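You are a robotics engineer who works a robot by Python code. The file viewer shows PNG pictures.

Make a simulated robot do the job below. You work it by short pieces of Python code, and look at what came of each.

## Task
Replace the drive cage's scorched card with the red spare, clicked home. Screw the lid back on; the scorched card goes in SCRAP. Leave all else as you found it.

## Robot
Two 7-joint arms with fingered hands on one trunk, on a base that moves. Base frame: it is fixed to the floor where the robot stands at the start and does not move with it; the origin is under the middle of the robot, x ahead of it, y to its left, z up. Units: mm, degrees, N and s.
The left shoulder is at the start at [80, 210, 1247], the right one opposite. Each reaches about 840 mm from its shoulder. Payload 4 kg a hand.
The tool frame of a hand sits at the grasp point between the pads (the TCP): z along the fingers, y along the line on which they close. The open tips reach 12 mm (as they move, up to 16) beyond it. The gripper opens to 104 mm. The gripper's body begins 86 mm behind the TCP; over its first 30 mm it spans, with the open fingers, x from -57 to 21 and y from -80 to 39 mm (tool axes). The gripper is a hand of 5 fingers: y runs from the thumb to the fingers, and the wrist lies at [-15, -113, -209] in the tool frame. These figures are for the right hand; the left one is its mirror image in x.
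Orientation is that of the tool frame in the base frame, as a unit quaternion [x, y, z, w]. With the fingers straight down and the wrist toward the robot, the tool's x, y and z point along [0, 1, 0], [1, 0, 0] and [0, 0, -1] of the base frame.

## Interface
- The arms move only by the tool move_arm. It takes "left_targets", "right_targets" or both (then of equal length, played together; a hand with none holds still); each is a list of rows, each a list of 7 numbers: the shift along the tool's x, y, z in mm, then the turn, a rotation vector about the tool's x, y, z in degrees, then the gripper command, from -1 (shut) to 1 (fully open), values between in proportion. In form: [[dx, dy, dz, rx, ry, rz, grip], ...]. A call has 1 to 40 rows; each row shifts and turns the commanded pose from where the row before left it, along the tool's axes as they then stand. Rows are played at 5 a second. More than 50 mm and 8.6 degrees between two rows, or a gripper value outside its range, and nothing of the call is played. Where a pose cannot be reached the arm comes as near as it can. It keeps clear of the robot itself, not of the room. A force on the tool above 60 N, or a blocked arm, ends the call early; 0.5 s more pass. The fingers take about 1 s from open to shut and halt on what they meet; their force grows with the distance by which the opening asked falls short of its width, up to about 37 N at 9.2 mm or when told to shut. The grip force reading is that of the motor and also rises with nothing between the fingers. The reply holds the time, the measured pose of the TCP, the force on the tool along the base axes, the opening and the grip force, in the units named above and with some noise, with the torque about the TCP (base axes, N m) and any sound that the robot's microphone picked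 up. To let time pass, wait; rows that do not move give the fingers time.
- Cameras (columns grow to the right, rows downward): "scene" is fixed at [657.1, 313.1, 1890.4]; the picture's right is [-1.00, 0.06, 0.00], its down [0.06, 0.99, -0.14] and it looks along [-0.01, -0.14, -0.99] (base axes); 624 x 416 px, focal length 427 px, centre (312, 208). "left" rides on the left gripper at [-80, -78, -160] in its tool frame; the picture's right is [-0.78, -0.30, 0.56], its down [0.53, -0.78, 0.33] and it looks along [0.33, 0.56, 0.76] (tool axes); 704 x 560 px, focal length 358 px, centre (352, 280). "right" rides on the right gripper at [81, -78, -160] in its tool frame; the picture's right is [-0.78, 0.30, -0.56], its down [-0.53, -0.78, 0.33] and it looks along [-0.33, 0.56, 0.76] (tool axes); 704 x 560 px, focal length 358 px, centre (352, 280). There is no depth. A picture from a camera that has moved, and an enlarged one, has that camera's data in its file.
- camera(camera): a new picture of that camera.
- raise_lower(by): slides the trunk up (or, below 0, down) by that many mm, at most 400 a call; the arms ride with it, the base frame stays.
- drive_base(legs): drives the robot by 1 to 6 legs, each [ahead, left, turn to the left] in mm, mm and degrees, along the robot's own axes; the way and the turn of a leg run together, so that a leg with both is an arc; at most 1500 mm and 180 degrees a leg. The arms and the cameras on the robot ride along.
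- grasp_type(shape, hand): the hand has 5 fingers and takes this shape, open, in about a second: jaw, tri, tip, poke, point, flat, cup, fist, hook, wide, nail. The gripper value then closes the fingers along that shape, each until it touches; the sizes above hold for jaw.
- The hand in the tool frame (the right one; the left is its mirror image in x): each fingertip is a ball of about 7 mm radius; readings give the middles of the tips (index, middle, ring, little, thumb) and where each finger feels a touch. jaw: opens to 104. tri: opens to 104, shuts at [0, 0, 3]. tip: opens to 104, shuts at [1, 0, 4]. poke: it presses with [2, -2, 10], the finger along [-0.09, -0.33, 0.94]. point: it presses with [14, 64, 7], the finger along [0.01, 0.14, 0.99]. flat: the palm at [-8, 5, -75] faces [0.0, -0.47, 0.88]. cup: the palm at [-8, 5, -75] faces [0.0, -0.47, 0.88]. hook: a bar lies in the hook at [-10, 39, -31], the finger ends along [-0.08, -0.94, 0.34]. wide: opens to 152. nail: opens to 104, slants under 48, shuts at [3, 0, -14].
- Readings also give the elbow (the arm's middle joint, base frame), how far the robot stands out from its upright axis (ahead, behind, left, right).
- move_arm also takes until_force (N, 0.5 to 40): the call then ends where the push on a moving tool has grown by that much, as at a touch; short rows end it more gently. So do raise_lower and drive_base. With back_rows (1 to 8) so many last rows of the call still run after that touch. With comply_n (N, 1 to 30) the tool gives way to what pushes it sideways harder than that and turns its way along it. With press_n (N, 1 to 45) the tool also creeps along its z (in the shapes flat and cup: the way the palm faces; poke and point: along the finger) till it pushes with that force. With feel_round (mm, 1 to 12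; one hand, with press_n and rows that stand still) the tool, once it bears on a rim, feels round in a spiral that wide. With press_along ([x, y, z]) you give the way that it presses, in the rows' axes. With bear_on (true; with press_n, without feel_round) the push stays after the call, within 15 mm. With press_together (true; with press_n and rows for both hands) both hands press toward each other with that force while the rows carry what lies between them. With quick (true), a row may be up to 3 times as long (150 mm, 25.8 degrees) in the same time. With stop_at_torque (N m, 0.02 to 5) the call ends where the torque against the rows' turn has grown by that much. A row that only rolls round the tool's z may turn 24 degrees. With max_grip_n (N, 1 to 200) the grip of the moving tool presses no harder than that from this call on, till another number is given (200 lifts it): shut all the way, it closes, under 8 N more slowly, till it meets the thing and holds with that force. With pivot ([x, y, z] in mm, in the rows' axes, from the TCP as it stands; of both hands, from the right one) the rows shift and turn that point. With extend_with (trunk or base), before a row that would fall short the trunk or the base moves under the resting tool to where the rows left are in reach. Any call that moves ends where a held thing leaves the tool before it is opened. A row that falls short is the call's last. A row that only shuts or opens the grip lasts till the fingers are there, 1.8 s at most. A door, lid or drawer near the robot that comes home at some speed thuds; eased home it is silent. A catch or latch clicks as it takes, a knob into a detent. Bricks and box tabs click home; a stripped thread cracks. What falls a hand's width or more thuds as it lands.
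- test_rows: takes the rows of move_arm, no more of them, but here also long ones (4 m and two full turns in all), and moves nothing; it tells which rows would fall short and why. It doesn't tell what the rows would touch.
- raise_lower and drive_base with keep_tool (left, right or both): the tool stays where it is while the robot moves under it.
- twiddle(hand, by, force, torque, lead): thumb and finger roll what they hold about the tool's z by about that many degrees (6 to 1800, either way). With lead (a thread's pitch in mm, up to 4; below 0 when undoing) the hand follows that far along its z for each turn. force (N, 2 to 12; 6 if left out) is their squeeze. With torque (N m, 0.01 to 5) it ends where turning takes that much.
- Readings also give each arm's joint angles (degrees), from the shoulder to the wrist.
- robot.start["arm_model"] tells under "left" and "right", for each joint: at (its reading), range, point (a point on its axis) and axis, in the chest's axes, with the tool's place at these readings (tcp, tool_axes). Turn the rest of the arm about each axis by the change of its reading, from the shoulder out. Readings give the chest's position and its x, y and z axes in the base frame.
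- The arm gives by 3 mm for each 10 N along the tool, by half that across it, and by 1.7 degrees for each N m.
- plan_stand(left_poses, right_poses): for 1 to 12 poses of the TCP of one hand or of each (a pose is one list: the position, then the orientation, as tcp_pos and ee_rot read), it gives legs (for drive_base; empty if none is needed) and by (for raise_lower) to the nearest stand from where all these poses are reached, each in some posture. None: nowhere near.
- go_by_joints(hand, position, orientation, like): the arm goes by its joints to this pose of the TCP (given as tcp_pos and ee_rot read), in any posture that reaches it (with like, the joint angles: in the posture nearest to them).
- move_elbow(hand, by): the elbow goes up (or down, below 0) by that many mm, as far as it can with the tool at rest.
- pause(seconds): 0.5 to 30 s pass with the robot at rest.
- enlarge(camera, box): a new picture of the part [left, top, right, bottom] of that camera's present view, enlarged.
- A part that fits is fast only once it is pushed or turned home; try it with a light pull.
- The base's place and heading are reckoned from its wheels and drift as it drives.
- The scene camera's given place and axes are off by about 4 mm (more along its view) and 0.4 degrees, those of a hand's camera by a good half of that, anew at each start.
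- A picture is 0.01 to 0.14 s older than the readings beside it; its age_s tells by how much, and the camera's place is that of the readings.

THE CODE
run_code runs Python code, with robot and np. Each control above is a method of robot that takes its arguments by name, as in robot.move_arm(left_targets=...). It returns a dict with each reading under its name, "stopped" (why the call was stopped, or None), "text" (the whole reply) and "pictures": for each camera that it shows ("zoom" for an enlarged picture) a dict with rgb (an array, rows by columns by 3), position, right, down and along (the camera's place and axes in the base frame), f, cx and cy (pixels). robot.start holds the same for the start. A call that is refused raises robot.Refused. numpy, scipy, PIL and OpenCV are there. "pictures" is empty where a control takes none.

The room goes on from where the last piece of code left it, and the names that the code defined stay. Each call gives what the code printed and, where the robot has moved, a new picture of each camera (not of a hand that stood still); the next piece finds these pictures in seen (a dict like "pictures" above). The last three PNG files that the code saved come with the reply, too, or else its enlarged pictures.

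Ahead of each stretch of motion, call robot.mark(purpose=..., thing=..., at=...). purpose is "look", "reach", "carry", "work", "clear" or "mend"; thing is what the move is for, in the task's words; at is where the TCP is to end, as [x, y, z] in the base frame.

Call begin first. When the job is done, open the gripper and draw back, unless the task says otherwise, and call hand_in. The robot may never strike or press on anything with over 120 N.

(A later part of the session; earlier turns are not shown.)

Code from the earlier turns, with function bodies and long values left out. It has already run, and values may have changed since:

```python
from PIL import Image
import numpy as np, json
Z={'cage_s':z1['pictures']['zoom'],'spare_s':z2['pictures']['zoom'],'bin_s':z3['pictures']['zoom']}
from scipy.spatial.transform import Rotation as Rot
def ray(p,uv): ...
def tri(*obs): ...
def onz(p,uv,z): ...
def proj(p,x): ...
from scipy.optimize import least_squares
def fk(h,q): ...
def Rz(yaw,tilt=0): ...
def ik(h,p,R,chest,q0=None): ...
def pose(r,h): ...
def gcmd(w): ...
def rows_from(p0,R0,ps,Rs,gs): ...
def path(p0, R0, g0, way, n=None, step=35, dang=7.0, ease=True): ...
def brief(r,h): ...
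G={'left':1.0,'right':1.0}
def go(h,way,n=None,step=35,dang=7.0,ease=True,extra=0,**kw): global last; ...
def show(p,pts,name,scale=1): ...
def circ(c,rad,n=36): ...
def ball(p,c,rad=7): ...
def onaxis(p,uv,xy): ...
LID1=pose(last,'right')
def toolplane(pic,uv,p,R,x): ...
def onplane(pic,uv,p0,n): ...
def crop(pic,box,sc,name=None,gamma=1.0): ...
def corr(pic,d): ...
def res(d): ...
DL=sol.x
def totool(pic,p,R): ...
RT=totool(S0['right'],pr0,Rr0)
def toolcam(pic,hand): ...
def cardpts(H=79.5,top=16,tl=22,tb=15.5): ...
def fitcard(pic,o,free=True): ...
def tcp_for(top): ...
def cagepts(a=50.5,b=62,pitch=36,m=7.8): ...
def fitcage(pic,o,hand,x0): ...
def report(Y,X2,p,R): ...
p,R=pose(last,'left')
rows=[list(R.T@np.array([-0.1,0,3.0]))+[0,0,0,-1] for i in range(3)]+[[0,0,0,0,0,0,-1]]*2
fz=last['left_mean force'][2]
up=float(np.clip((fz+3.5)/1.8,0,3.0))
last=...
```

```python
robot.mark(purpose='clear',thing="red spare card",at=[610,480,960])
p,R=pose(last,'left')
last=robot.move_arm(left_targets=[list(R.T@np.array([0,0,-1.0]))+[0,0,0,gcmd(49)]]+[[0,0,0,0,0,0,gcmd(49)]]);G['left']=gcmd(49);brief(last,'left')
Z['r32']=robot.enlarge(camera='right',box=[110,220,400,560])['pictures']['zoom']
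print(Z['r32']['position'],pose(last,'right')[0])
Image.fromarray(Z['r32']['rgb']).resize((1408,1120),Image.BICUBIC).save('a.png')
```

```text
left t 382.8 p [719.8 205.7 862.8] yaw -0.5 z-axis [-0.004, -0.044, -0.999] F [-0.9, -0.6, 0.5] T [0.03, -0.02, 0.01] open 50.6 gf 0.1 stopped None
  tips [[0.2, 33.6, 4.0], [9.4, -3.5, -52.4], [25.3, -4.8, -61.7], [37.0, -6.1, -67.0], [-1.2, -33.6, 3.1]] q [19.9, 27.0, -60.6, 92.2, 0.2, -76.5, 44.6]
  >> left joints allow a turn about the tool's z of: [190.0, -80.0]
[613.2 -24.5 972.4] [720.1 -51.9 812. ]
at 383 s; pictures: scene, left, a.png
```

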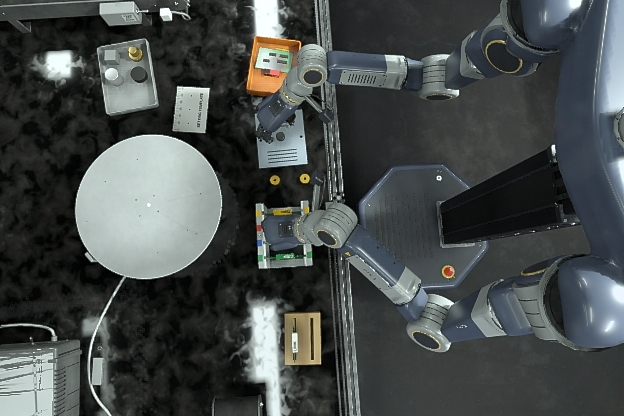

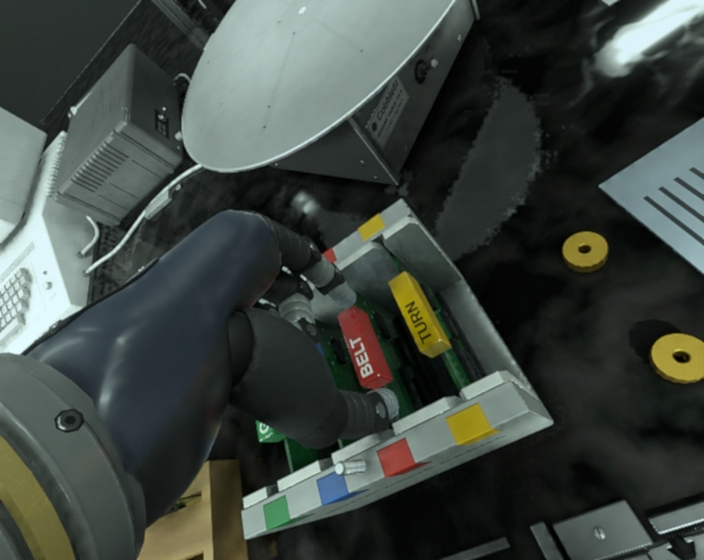

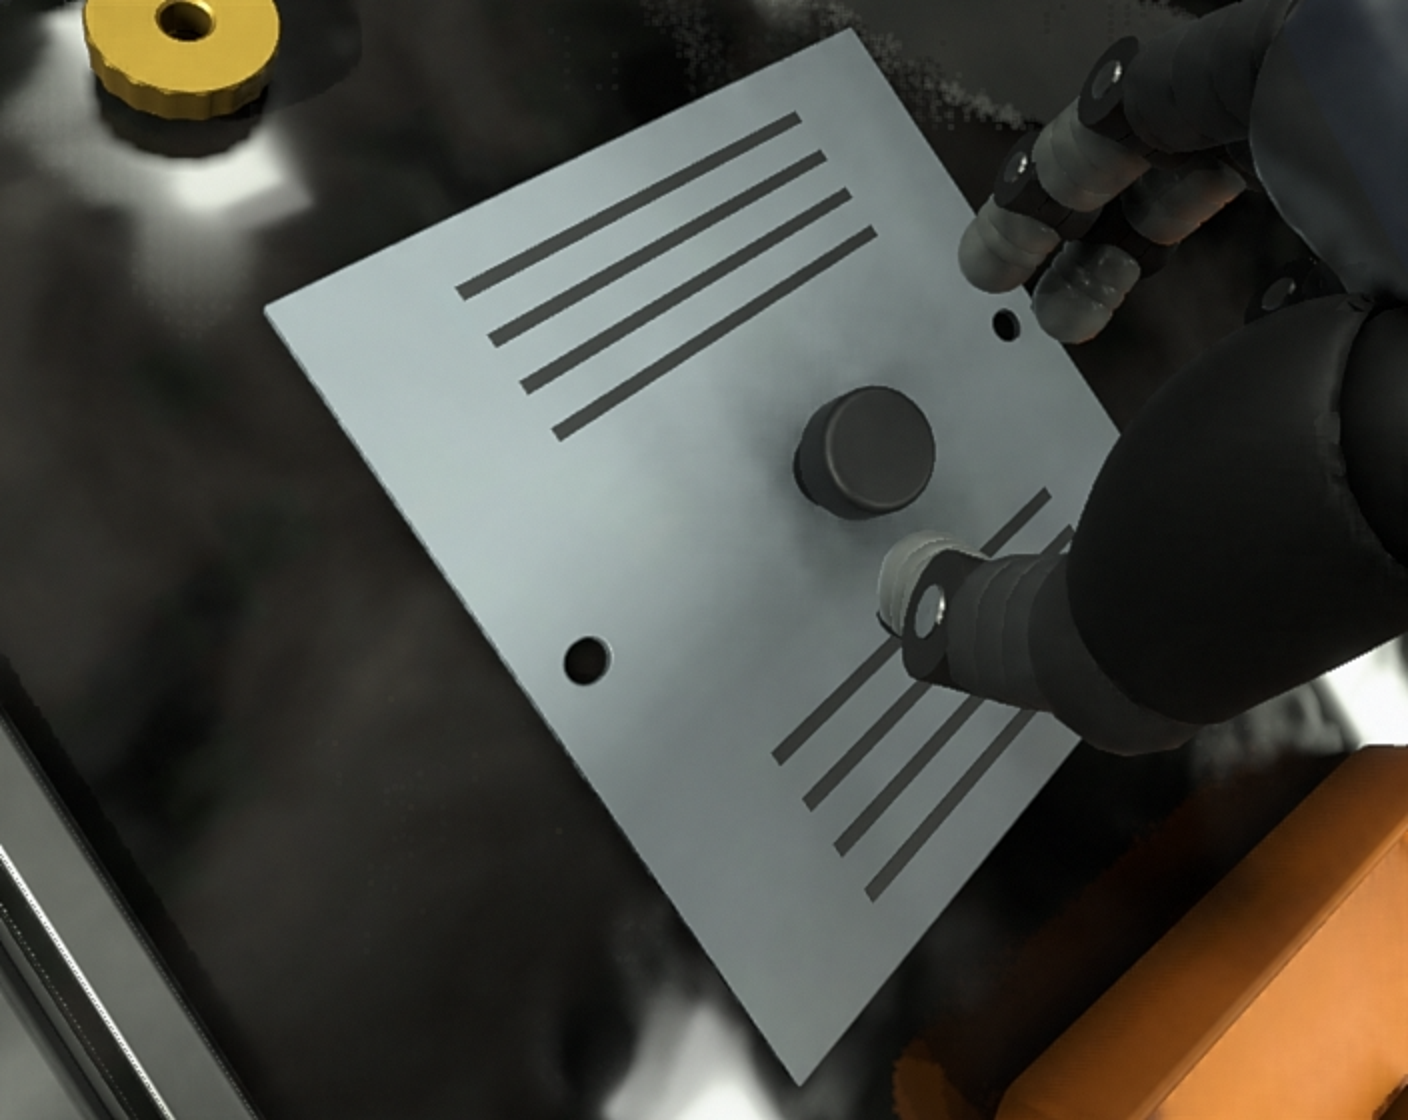

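```python
RT['position']=np.array([80.6,-78,-160.3])
LM=dict(np_=(-66.5,78.7,0),fp=(66.5,78.7,0),nm=(-66.5,-78.7,0),fm=(66.5,-78.7,0),hn=(-56.3,0,0),hf=(56.3,0,0),k=(0,0,24))
def fitlid(pic,o,x0):
    q=toolcam(pic,'right')
    def f(x):
        Q=Rot.from_rotvec(x[3:6]).as_matrix()
        return np.concatenate([(proj(q,x[:3]+Q@np.array(LM[k]))-np.array(v))/(2. if k=='k' else 1.) for k,v in o.items()])
    s=least_squares(f,x0);return s.x,np.sqrt(np.mean(s.fun**2))
p,R=pose(last,'right')
o32={k:np.array(v)/2 for k,v in dict(np_=(264,308),fp=(851,27),nm=(799,1085),hn=(588,661),hf=(1007,325),k=(880,447)).items()}
L,e=fitlid(Z['r32'],o32,np.r_[0,0,60,Rot.from_matrix(R.T).as_rotvec()])
QL=Rot.from_rotvec(L[3:]).as_matrix();print(L[:3],e,'lid in base',p+R@L[:3],np.round(np.degrees(Rot.from_matrix(R@QL).as_rotvec()),2).tolist())
kn=p+R@(L[:3]+QL@np.array([0,0,24.]));print('knob top',kn,'earlier set-down',LID1[0])
tgt=np.array([kn[0],kn[1],774.5])
assert np.linalg.norm(tgt[:2]-LID1[0][:2])<4
pl,Rl=pose(last,'left')
rowsL=path(pl,Rl,G['left'],[(pl+[0,0,45],Rl,gcmd(52)),(np.array([700,300,955.]),Rz(-20),gcmd(75)),(np.array([640,480,965.]),Rz(-62),1.0)],step=32)
n=len(rowsL)
rowsR=[[0,0,0,0,0,0,G['right']]]*(n-5)+path(p,R,G['right'],[(tgt+[0,0,14],Rz(30.4),gcmd(42)),(tgt,Rz(30.4),gcmd(40))],n=5)
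robot.mark(purpose='reach',thing="lid's knob",at=list(map(float,tgt)))
last=robot.move_arm(left_targets=rowsL,right_targets=rowsR);G['left']=1.0;G['right']=gcmd(40);brief(last,'right');brief(last,'left')
Z['s33']=robot.enlarge(camera='scene',box=[242,195,326,275])['pictures']['zoom']
Z['r33']=robot.enlarge(camera='right',box=[280,270,420,420])['pictures']['zoom']
```

```text
[ 3.   0.5 61.4] 0.33562038006070927 lid in base [719.  -49.  750.6] [0.05, -0.49, 2.43]
knob top [718.8 -49.  774.6] earlier set-down [719.3 -52.  772.9]
right t 385.5 p [718.7 -49.6 773.4] yaw 30.3 z-axis [-0.002, 0.001, -1.0] F [0.1, 0.5, 0.4] T [-0.04, 0.0, 0.02] open 39.5 gf 0.1 stopped None
  tips [[10.0, 26.5, 3.6], [-9.3, 27.5, 3.6], [-25.1, -7.1, -55.6], [-37.2, -8.3, -61.6], [0.1, -27.4, 4.1]] q [45.1, 15.8, -41.5, 79.9, 33.5, -62.0, -40.4]
  >> left joints allow a turn about the tool's z of: [140.0, -120.0]
  >> right joints allow a turn about the tool's z of: [190.0, -120.0]
left t 385.5 p [638.3 481.1 964.6] yaw -62.0 z-axis [0.006, 0.001, -1.0] F [0.5, 0.0, 0.4] T [0.01, 0.02, -0.01] open 95.0 gf 0.1 stopped None
  tips [[-0.2, 55.6, 2.9], [8.3, -3.6, -47.5], [25.4, -7.2, -54.6], [36.0, -8.0, -61.9], [-0.4, -58.8, 0.9]] q [69.9, 40.4, -49.0, 95.4, 70.2, -103.0, -58.4]
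  >> left joints allow a turn about the tool's z of: [140.0, -120.0]
  >> right joints allow a turn about the tool's z of: [190.0, -120.0]
at 386 s; pictures: scene, right, left, 150_zoom.png, 151_zoom.png
```

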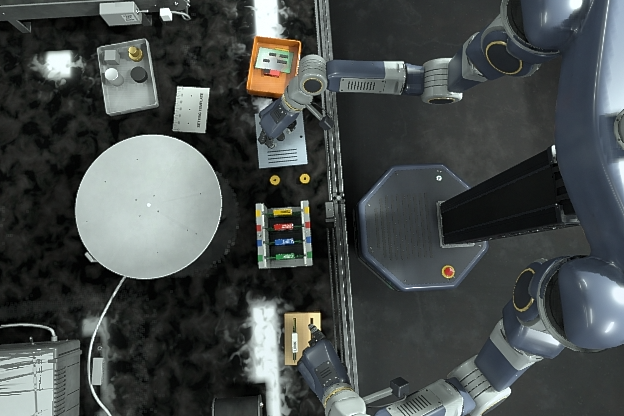

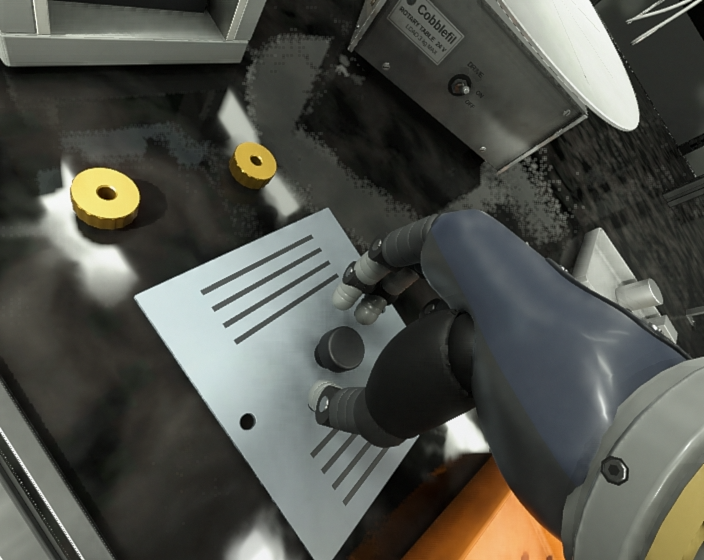

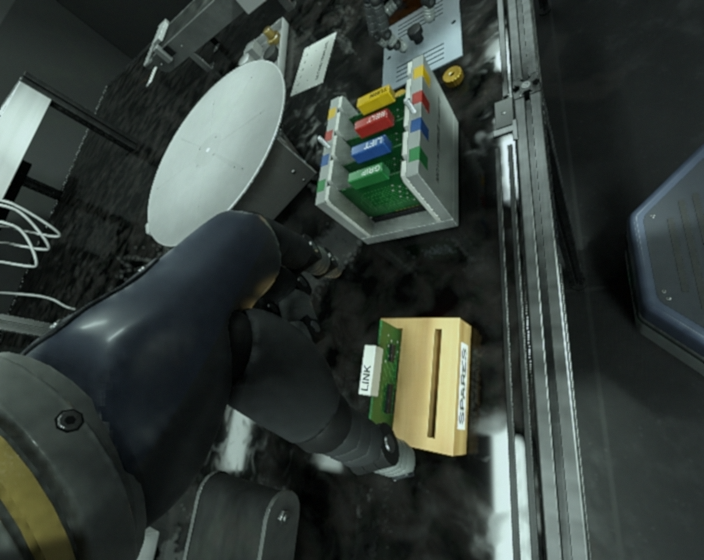

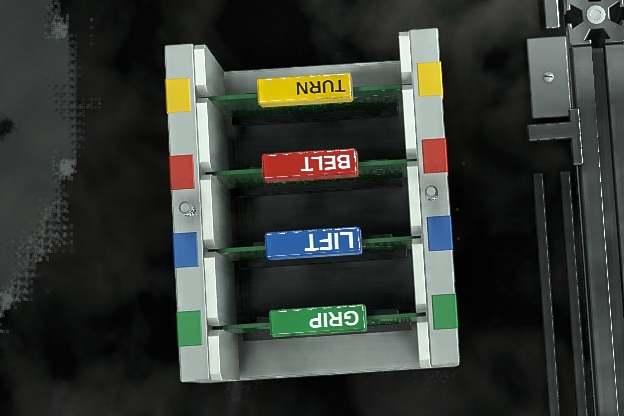

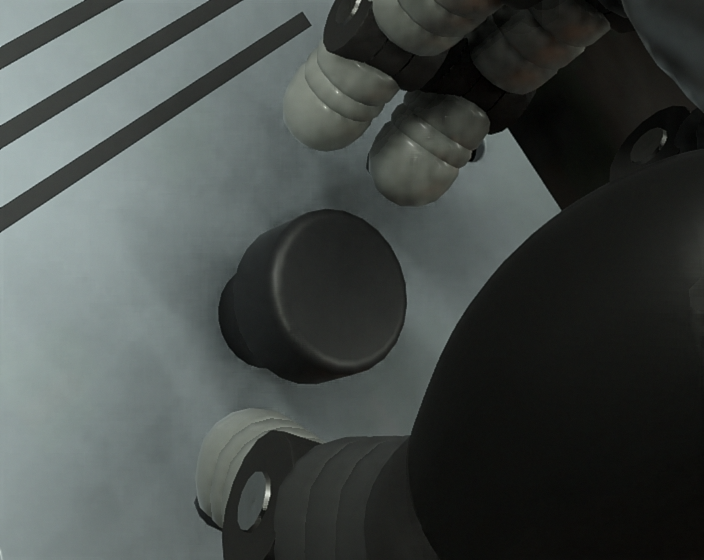

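```python
last=robot.move_arm(right_targets=[[0,0,0,0,0,0,-1]],max_grip_n=20);G['right']=-1;brief(last,'right')
robot.mark(purpose='carry',thing="lid",at=[719.7,222.4,888.6])
p,R=pose(last,'right');Rn=Rz(28)
r=go('right',[(p+[0,0,45],R,-1),(np.array([719,-30,895.]),Rn,-1),(np.array([719.5,90,932.]),Rn,-1),(np.array([719.7,205,930.]),Rn,-1),(np.array([719.7,222.6,917.]),Rn,-1)],step=30)
Z['r34']=robot.enlarge(camera='right',box=[110,190,440,560])['pictures']['zoom']
Image.fromarray(Z['r34']['rgb']).resize((1408,1120),Image.BICUBIC).save('a.png')
Z['l34']=robot.enlarge(camera='left',box=[290,30,470,190])['pictures']['zoom']
Image.fromarray(Z['l34']['rgb']).resize((1408,1120),Image.BICUBIC).save('b.png')
```

```text
right t 389.0 p [718.7 -49.8 773.6] yaw 30.3 z-axis [-0.002, 0.001, -1.0] F [0.4, -0.5, -0.3] T [0.0, -0.02, 0.0] open 14.4 gf 17.1 stopped None
  tips [[9.1, 11.8, 3.9], [-9.2, 14.3, 3.9], [-25.6, -7.2, -58.1], [-36.8, -8.3, -63.1], [0.6, -17.1, 2.9]] q [45.1, 15.8, -41.5, 79.9, 33.5, -62.1, -40.4]
  >> right_touch: [[5.9, 7.9, 3.5], [-7.0, 10.3, 4.2], -, -, [-0.5, -12.2, 3.1]]
  >> right joints allow a turn about the tool's z of: [190.0, -120.0]
right t 392.3 p [719.8 224.8 917.9] yaw 28.4 z-axis [0.003, 0.001, -1.0] F [-0.4, 0.0, -1.3] T [0.02, 0.01, 0.01] open 12.3 gf 20.8 stopped None
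  tips [[8.8, 10.7, 3.7], [-8.0, 14.1, 3.9], [-25.5, -4.4, -66.0], [-37.3, -4.8, -70.7], [1.0, -16.2, 2.0]] q [1.7, 37.4, -48.5, 87.4, 15.0, -77.0, 22.0]
  >> right_touch: [[6.1, 8.2, 3.9], [-7.0, 10.5, 3.9], -, -, [0.8, -10.7, 2.9]]
  >> right joints allow a turn about the tool's z of: [130.0, -130.0]
at 393 s; pictures: scene, right, a.png, b.png
```

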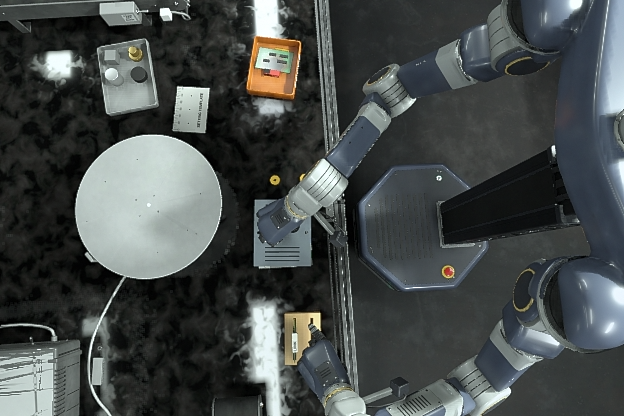

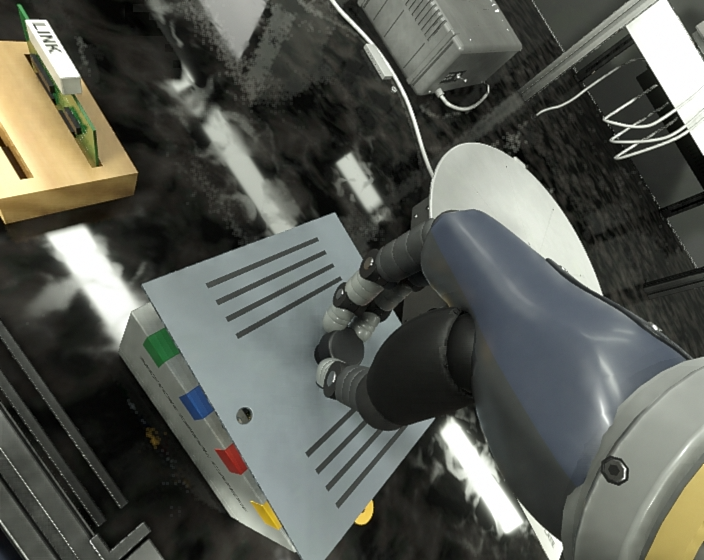

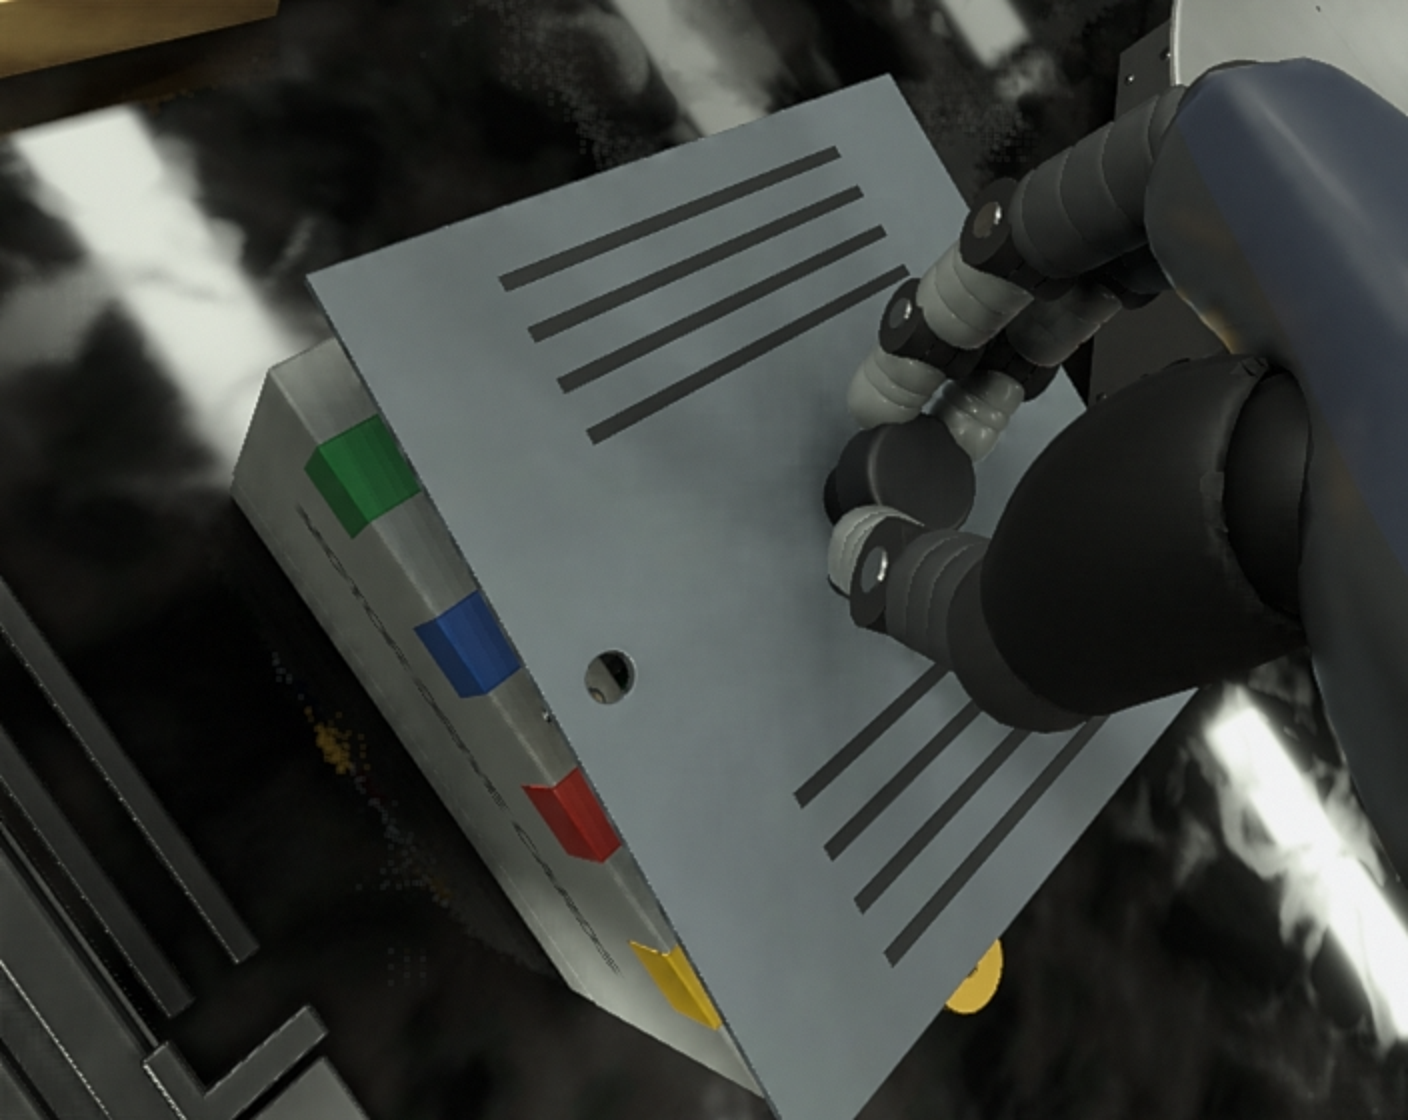

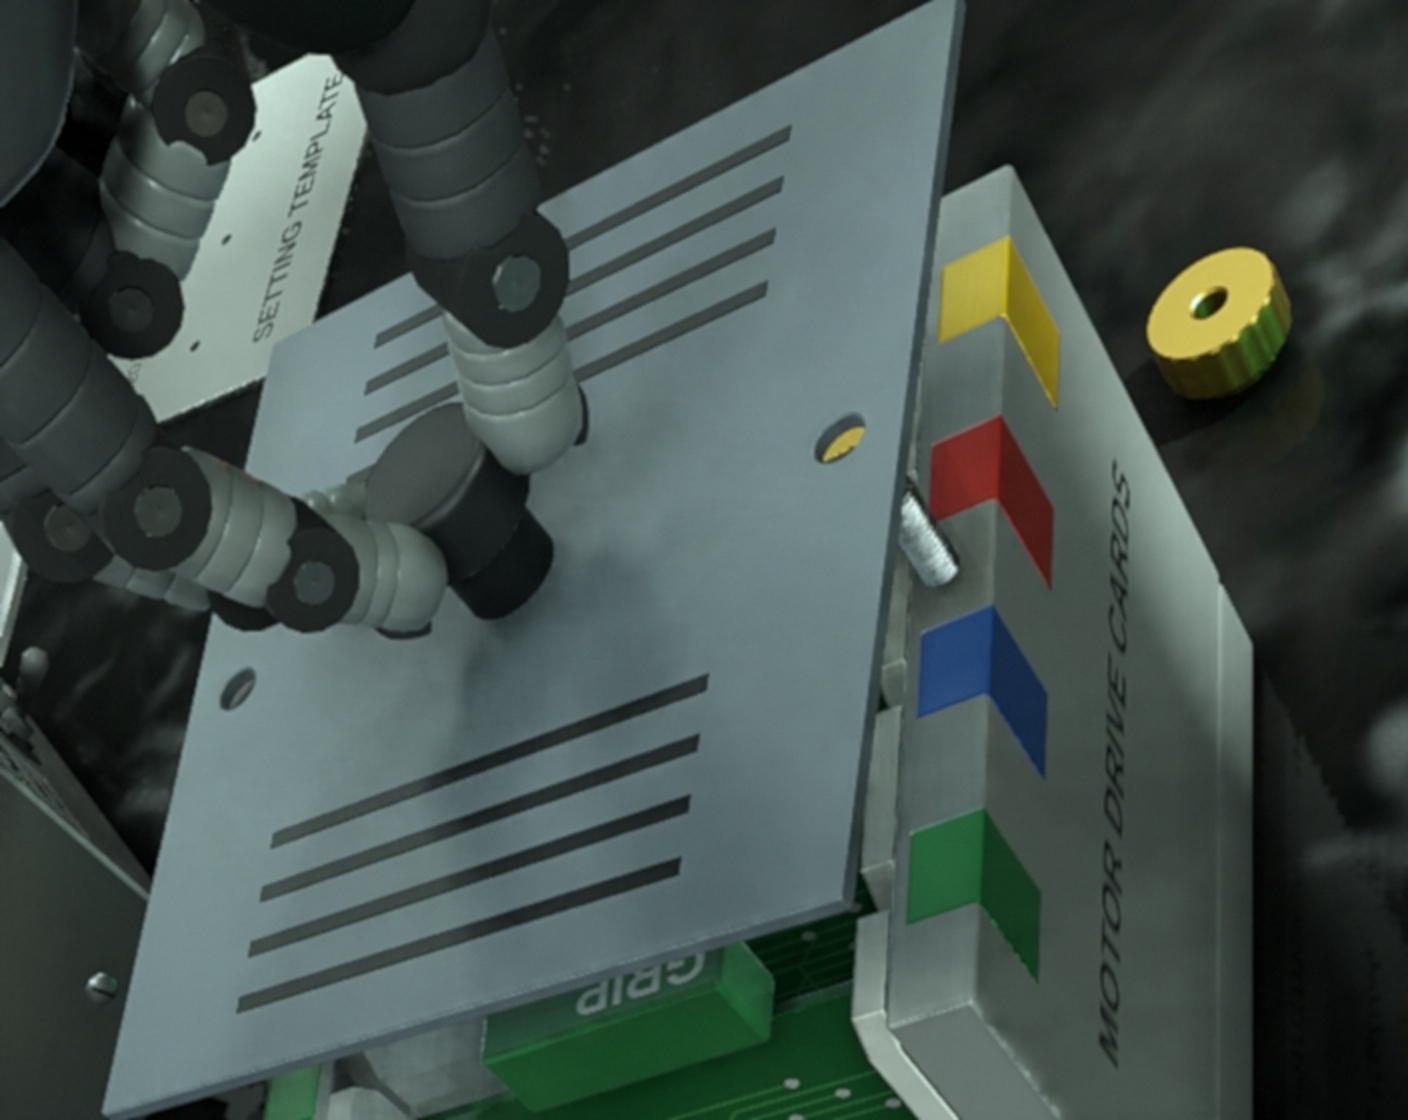

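```python
# add vent ends to the lid model from the flat view
q=toolcam(Z['r32'],'right')
for k,uv in dict(v1n=(460,294),v1f=(799,117),v4n=(556,434),v4f=(874,231),v5n=(776,758),v8n=(870,894)).items():
    w=onplane(q,np.array(uv)/2,L[:3],QL[:,2]);LM[k]=tuple(QL.T@(w-L[:3]));print(k,np.array(LM[k]))
CM=cagepts(53.3,64.1,36,7.75)
for k in list(CM): CM[k]=CM[k]+np.array([720,204.4,864.])
CM['nsb']=np.array([663.7,222.4,864.])
def joint(views,x0):
    def f(x):
        Q=Rot.from_rotvec(np.radians(x[3:6])).as_matrix();out=[]
        for i,(pic,ol,oc_) in enumerate(views):
            d=x[6+6*i:12+6*i];q=corr(pic,d);out+=list(d[:3]/2.0)+list(d[3:]/0.3)
            for k,v in ol.items(): out+=list((proj(q,x[:3]+Q@np.array(LM[k]))-np.array(v)/2)/(2. if k=='k' else 0.8))
            for k,v in oc_.items(): out+=list((proj(q,CM[k])-np.array(v)/2)/1.0)
        return np.array(out)
    s=least_squares(f,np.r_[x0,np.zeros(6*len(views))]);return s.x,np.sqrt(np.mean(s.fun**2))
vr=(Z['r34'],dict(np_=(306,274),fp=(889,73),hn=(610,677),k=(922,473),v1n=(502,284),v1f=(838,152),v4n=(591,437),v4f=(906,270),v5n=(798,801),v8n=(888,959)),
    {'ngo+':(322,446),'ngo-':(368,520),'nbo+':(436,622),'nbo-':(486,693),'nro+':(549,790),'nro-':(603,862),'nyo+':(665,957),'nyo-':(722,1028)})
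vl=(corr(Z['l34'],DL),dict(np_=(845,902),fp=(103,1108),fm=(272,347),hn=(840,438),hf=(237,689),v1n=(680,866),v1f=(238,1004),v4n=(708,682),v4f=(272,840),v5n=(767,288),v8n=(790,132)),
    {'nyi-':(942,268),'nyo-':(1010,237),'nyo+':(1005,315),'nyi+':(938,343),'nri-':(933,446),'nro-':(1002,416),'nro+':(997,497),'nbi-':(922,633),'nbo-':(993,606),'nbo+':(989,693),'nbi+':(918,718),'ngi-':(911,833),'ngo-':(985,810),'ngo+':(980,902),'ngi+':(907,924)})
for vs in ([vr,vl],[vr],[vl]):
    J,e=joint(vs,[720,222,896,0,0,0]);print(np.round(J,2).tolist(),round(e,2))
J,e=joint([vr,vl],[720,222,896,0,0,0])
Q=Rot.from_rotvec(np.radians(J[3:6])).as_matrix();print('holes',J[:3]+Q@np.array(LM['hn']),J[:3]+Q@np.array(LM['hf']))
print('stud base seen by left',onz(corr(vl[0],J[12:18]),(470,286),864))
```

```text
v1n [-39.9  65.9  -0. ]
v1f [40.5 65.5 -0. ]
v4n [-39.8  35.5  -0. ]
v4f [40.3 35.2 -0. ]
v5n [-39.9 -35.5   0. ]
v8n [-39.8 -66.    0. ]
[721.45, 221.85, 893.83, 0.18, 1.16, -3.64, -0.06, 2.7, 0.09, 0.71, 0.07, 0.14, -3.78, 0.51, -2.23, -0.32, 0.44, 0.46] 1.21
[722.21, 221.44, 891.66, -0.7, 1.18, -4.59, -0.36, 0.69, 2.43, -0.05, 0.08, 0.34] 0.79
[722.82, 218.86, 891.39, -0.18, 0.75, -3.38, -0.81, 0.48, 1.24, -0.11, 0.14, 0.34] 0.94
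holes [665.3 225.4 895. ] [777.6 218.3 892.7]
stud base seen by left [664.6 222.2 864. ]
at 393 s; pictures: none, as the robot has not moved
```

```python
def joint(views,x0):
    def f(x):
        Q=Rot.from_rotvec(np.radians(x[3:6])).as_matrix();out=[x[-1]/0.01]
        for i,(pic,ol,oc_) in enumerate(views):
            d=x[6+6*i:12+6*i];q=corr(pic,d);out+=list(d[:3]/2.0)+list(d[3:]/0.35)
            for k,v in ol.items(): out+=list((proj(q,x[:3]+Q@np.array(LM[k])*(1+x[-1]))-np.array(v)/2)/(2. if k=='k' else 0.8))
            for k,v in oc_.items(): out+=list((proj(q,CM[k])-np.array(v)/2)/1.0)
        return np.array(out)
    s=least_squares(f,np.r_[x0,np.zeros(6*len(views)+1)]);return s.x,np.sqrt(np.mean(s.fun**2))
J,e=joint([vr,vl],[720,222,896,0,0,0]);print(np.round(J,3).tolist(),e)
def lidmove(J,goal):
    p,R=pose(last,'right');Q=Rot.from_rotvec(np.radians(J[3:6])).as_matrix()
    Rn=Q.T@R;pn=np.array(goal)+Q.T@(p-J[:3]);return pn,Rn
pn,Rn=lidmove(J,[720,222.4,888.5]);print(pn-pose(last,'right')[0])
r=go('right',[(pn,Rn,-1)],n=3,ease=False,until_force=3)
Z['r35']=robot.enlarge(camera='right',box=[110,190,440,560])['pictures']['zoom']
Image.fromarray(Z['r35']['rgb']).resize((1408,1120),Image.BICUBIC).save('a.png')
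Z['l35']=robot.enlarge(camera='left',box=[290,30,470,190])['pictures']['zoom']
Image.fromarray(Z['l35']['rgb']).resize((1408,1120),Image.BICUBIC).save('b.png')
```

```text
[720.491, 222.346, 894.121, -0.216, 1.015, -3.78, -1.116, 2.089, 1.871, 0.431, 0.124, -0.001, -2.758, 1.117, 2.251, 0.033, 0.389, 0.463, -0.014] 1.0706004552159367
[-1.1 -0.1 -5.6]
right t 396.0 p [719. 223. 912.] yaw 32.1 z-axis [0.02, 0.003, -1.0] F [-0.7, 0.5, -1.7] T [0.01, 0.01, 0.03] open 11.6 gf 20.4 stopped None
  tips [[8.8, 10.7, 3.7], [-11.6, 13.3, 4.6], [-24.7, -4.0, -65.7], [-37.3, -4.8, -70.7], [1.4, -14.9, 3.1]] q [3.4, 36.0, -49.2, 87.7, 16.4, -74.2, 17.5]
  >> right_touch: [[6.3, 7.0, 4.0], [-8.4, 9.7, 4.1], -, -, [0.6, -11.4, 2.3]]
  >> right joints allow a turn about the tool's z of: [140.0, -130.0]
at 397 s; pictures: scene, right, a.png, b.png
```

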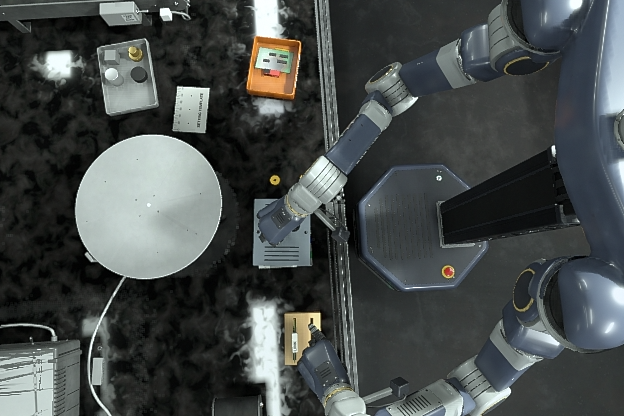

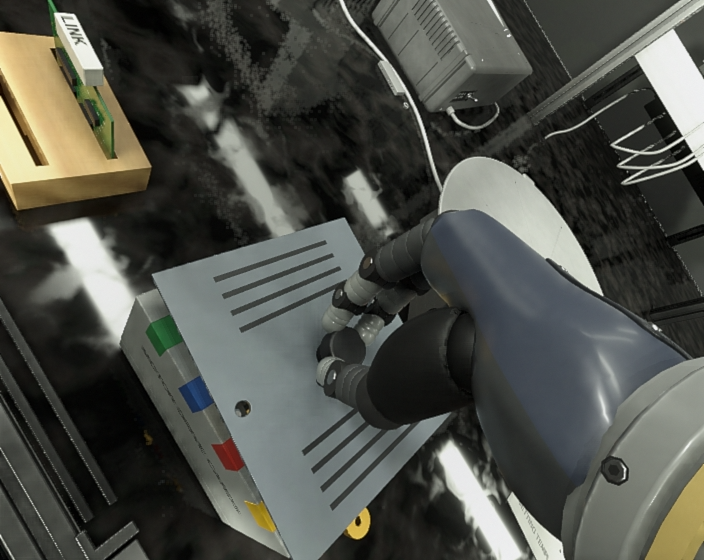

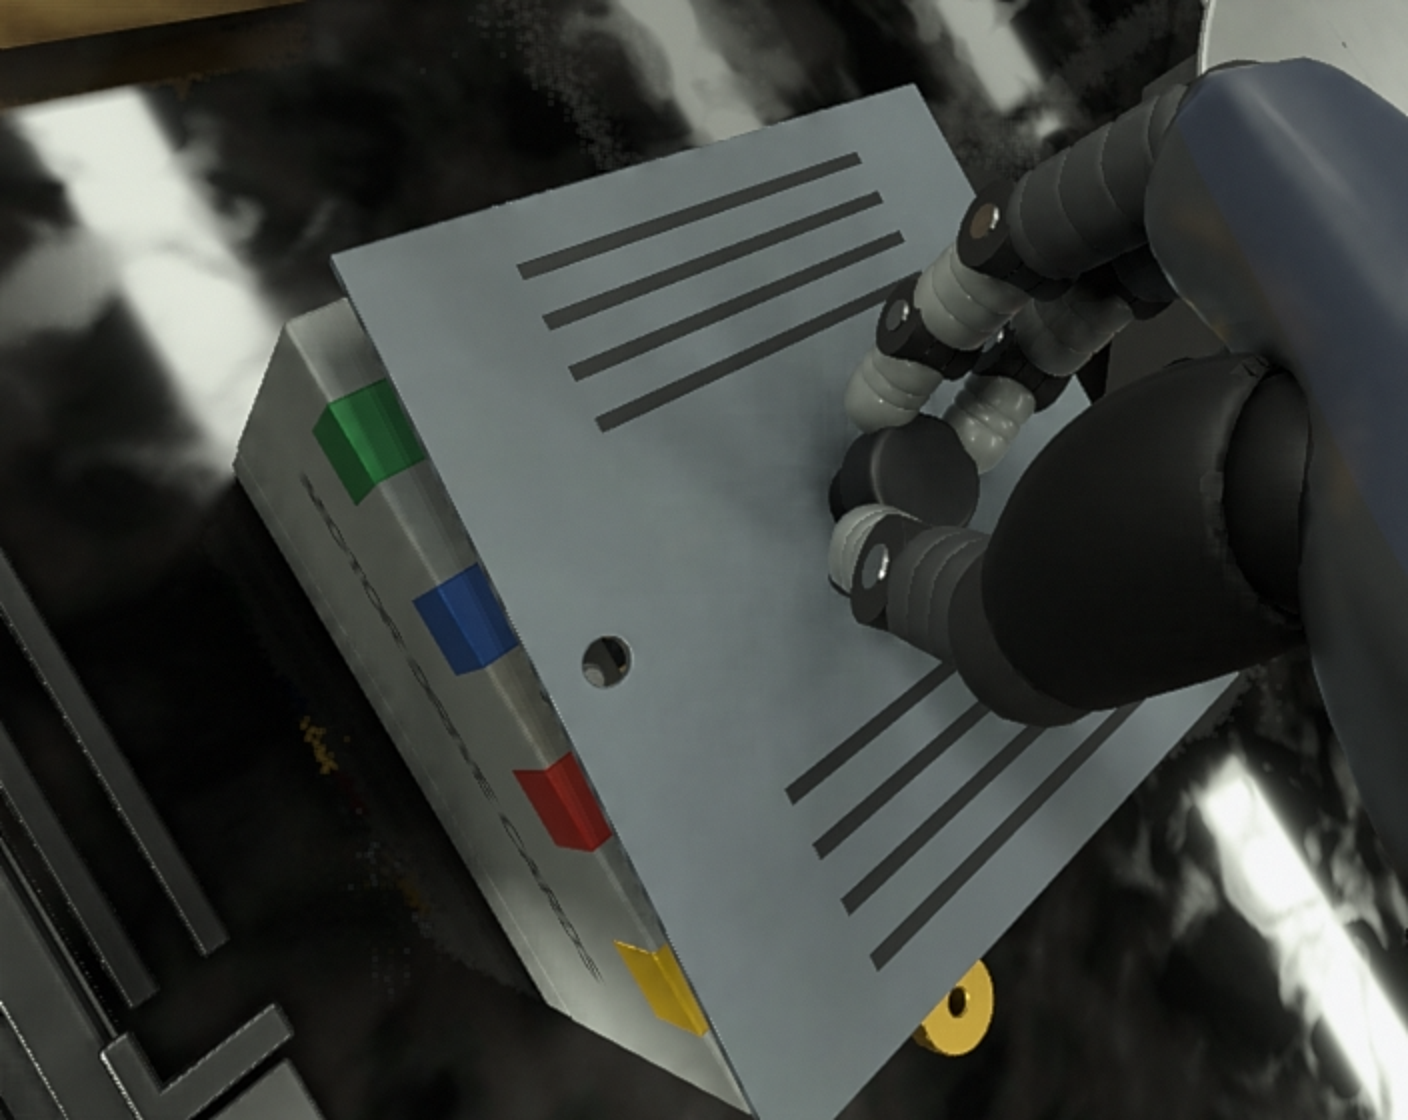

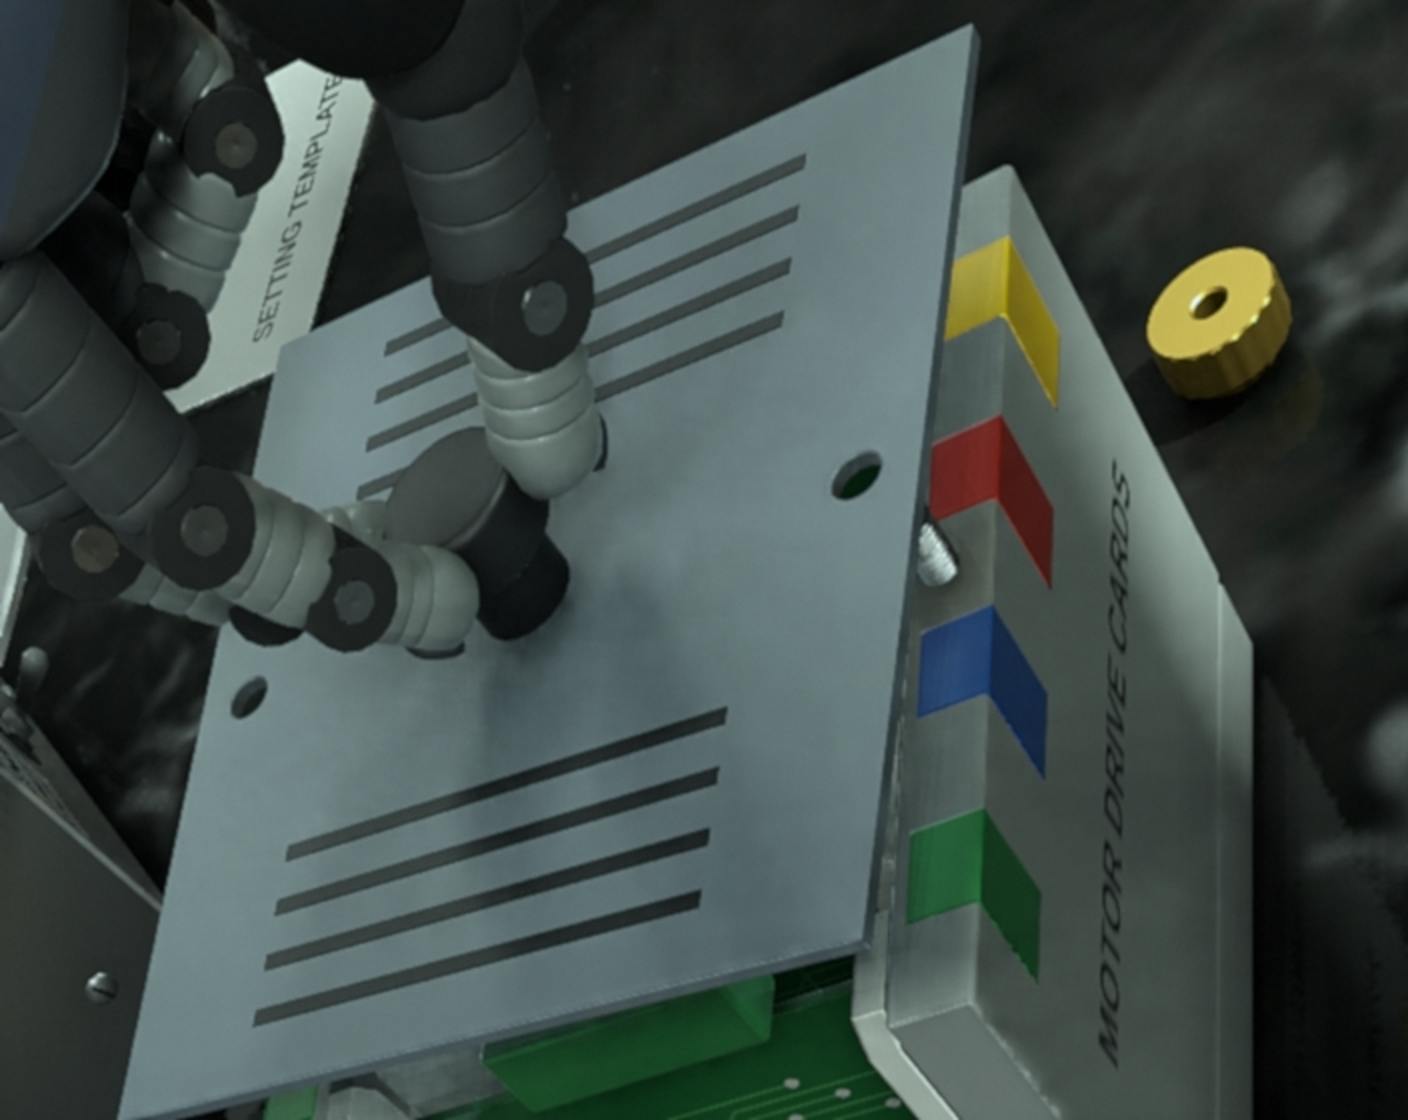

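```python
vr=(Z['r35'],dict(np_=(332,256),fp=(916,85),hn=(607,661),k=(927,472),v1n=(520,272),v1f=(859,158),v4n=(600,425),v5n=(790,797),v8n=(874,963)),
    {'ngo+':(330,403),'ngo-':(374,481),'nbo+':(440,589),'nbo-':(484,668),'nro+':(548,768),'nro-':(594,850),'nyo+':(657,952),'nyo-':(706,1034)})
vl=(corr(Z['l35'],DL),dict(np_=(862,942),nm=(971,23),fm=(281,347),hn=(857,475),hf=(249,697),v1n=(700,899),v1f=(254,1018),v4n=(726,715),v4f=(287,853),v5n=(783,318),v8n=(805,160)),vl[2])
J,e=joint([vr,vl],[720,222,889,0,0,0]);print(np.round(J,3).tolist(),e)
Q=Rot.from_rotvec(np.radians(J[3:6])).as_matrix();print('holes',J[:3]+Q@np.array(LM['hn'])*(1+J[-1]),J[:3]+Q@np.array(LM['hf'])*(1+J[-1]))
print('stud base seen by left',onz(corr(vl[0],J[12:18]),(470,286),864))
print('stud top seen by right',[onz(corr(vr[0],J[6:12]),(591/2,676/2),z) for z in (880,882.5)])
# reference: the lid as it sat on the cage, from the first grip's picture
```

```text
[721.847, 220.159, 887.955, -1.443, -1.029, -4.157, 0.366, 1.197, 3.547, -0.173, -0.003, 0.589, -0.116, 1.094, 3.158, 0.112, 0.018, 0.46, -0.012] 0.8288083521829009
holes [666.4 224.2 886.9] [777.3 216.1 889. ]
stud base seen by left [664.5 222.2 864. ]
stud top seen by right [array([665. , 222.9, 880. ]), array([664.2, 223.3, 882.5])]
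at 397 s; pictures: none, as the robot has not moved
```

```python
pn,Rn=lidmove(J,[720.3,222.4,887.5]);print(pn-pose(last,'right')[0])
r=go('right',[(pn,Rn,-1)],n=2,ease=False,extra=2)
Z['r36']=robot.enlarge(camera='right',box=[110,190,440,560])['pictures']['zoom']
Image.fromarray(Z['r36']['rgb']).resize((1408,1120),Image.BICUBIC).save('a.png')
Z['l36']=robot.enlarge(camera='left',box=[290,30,470,190])['pictures']['zoom']
Image.fromarray(Z['l36']['rgb']).resize((1408,1120),Image.BICUBIC).save('b.png')
```

```text
[-1.3  1.4 -0.3]
right t 399.8 p [717.2 225.3 913.3] yaw 36.1 z-axis [0.002, 0.026, -1.0] F [-0.2, -0.1, -1.8] T [0.02, 0.0, -0.02] open 12.7 gf 19.9 stopped None
  tips [[9.4, 10.2, 2.6], [-9.1, 12.5, 3.8], [-24.7, -4.0, -65.7], [-37.3, -4.8, -70.7], [0.2, -16.2, 3.8]] q [4.6, 36.3, -48.7, 87.2, 21.3, -73.0, 12.3]
  >> right_touch: [[5.3, 6.9, 3.5], [-7.8, 9.6, 3.8], -, -, [-1.5, -10.2, 2.9]]
  >> right joints allow a turn about the tool's z of: [140.0, -120.0]
at 400 s; pictures: scene, right, a.png, b.png
```

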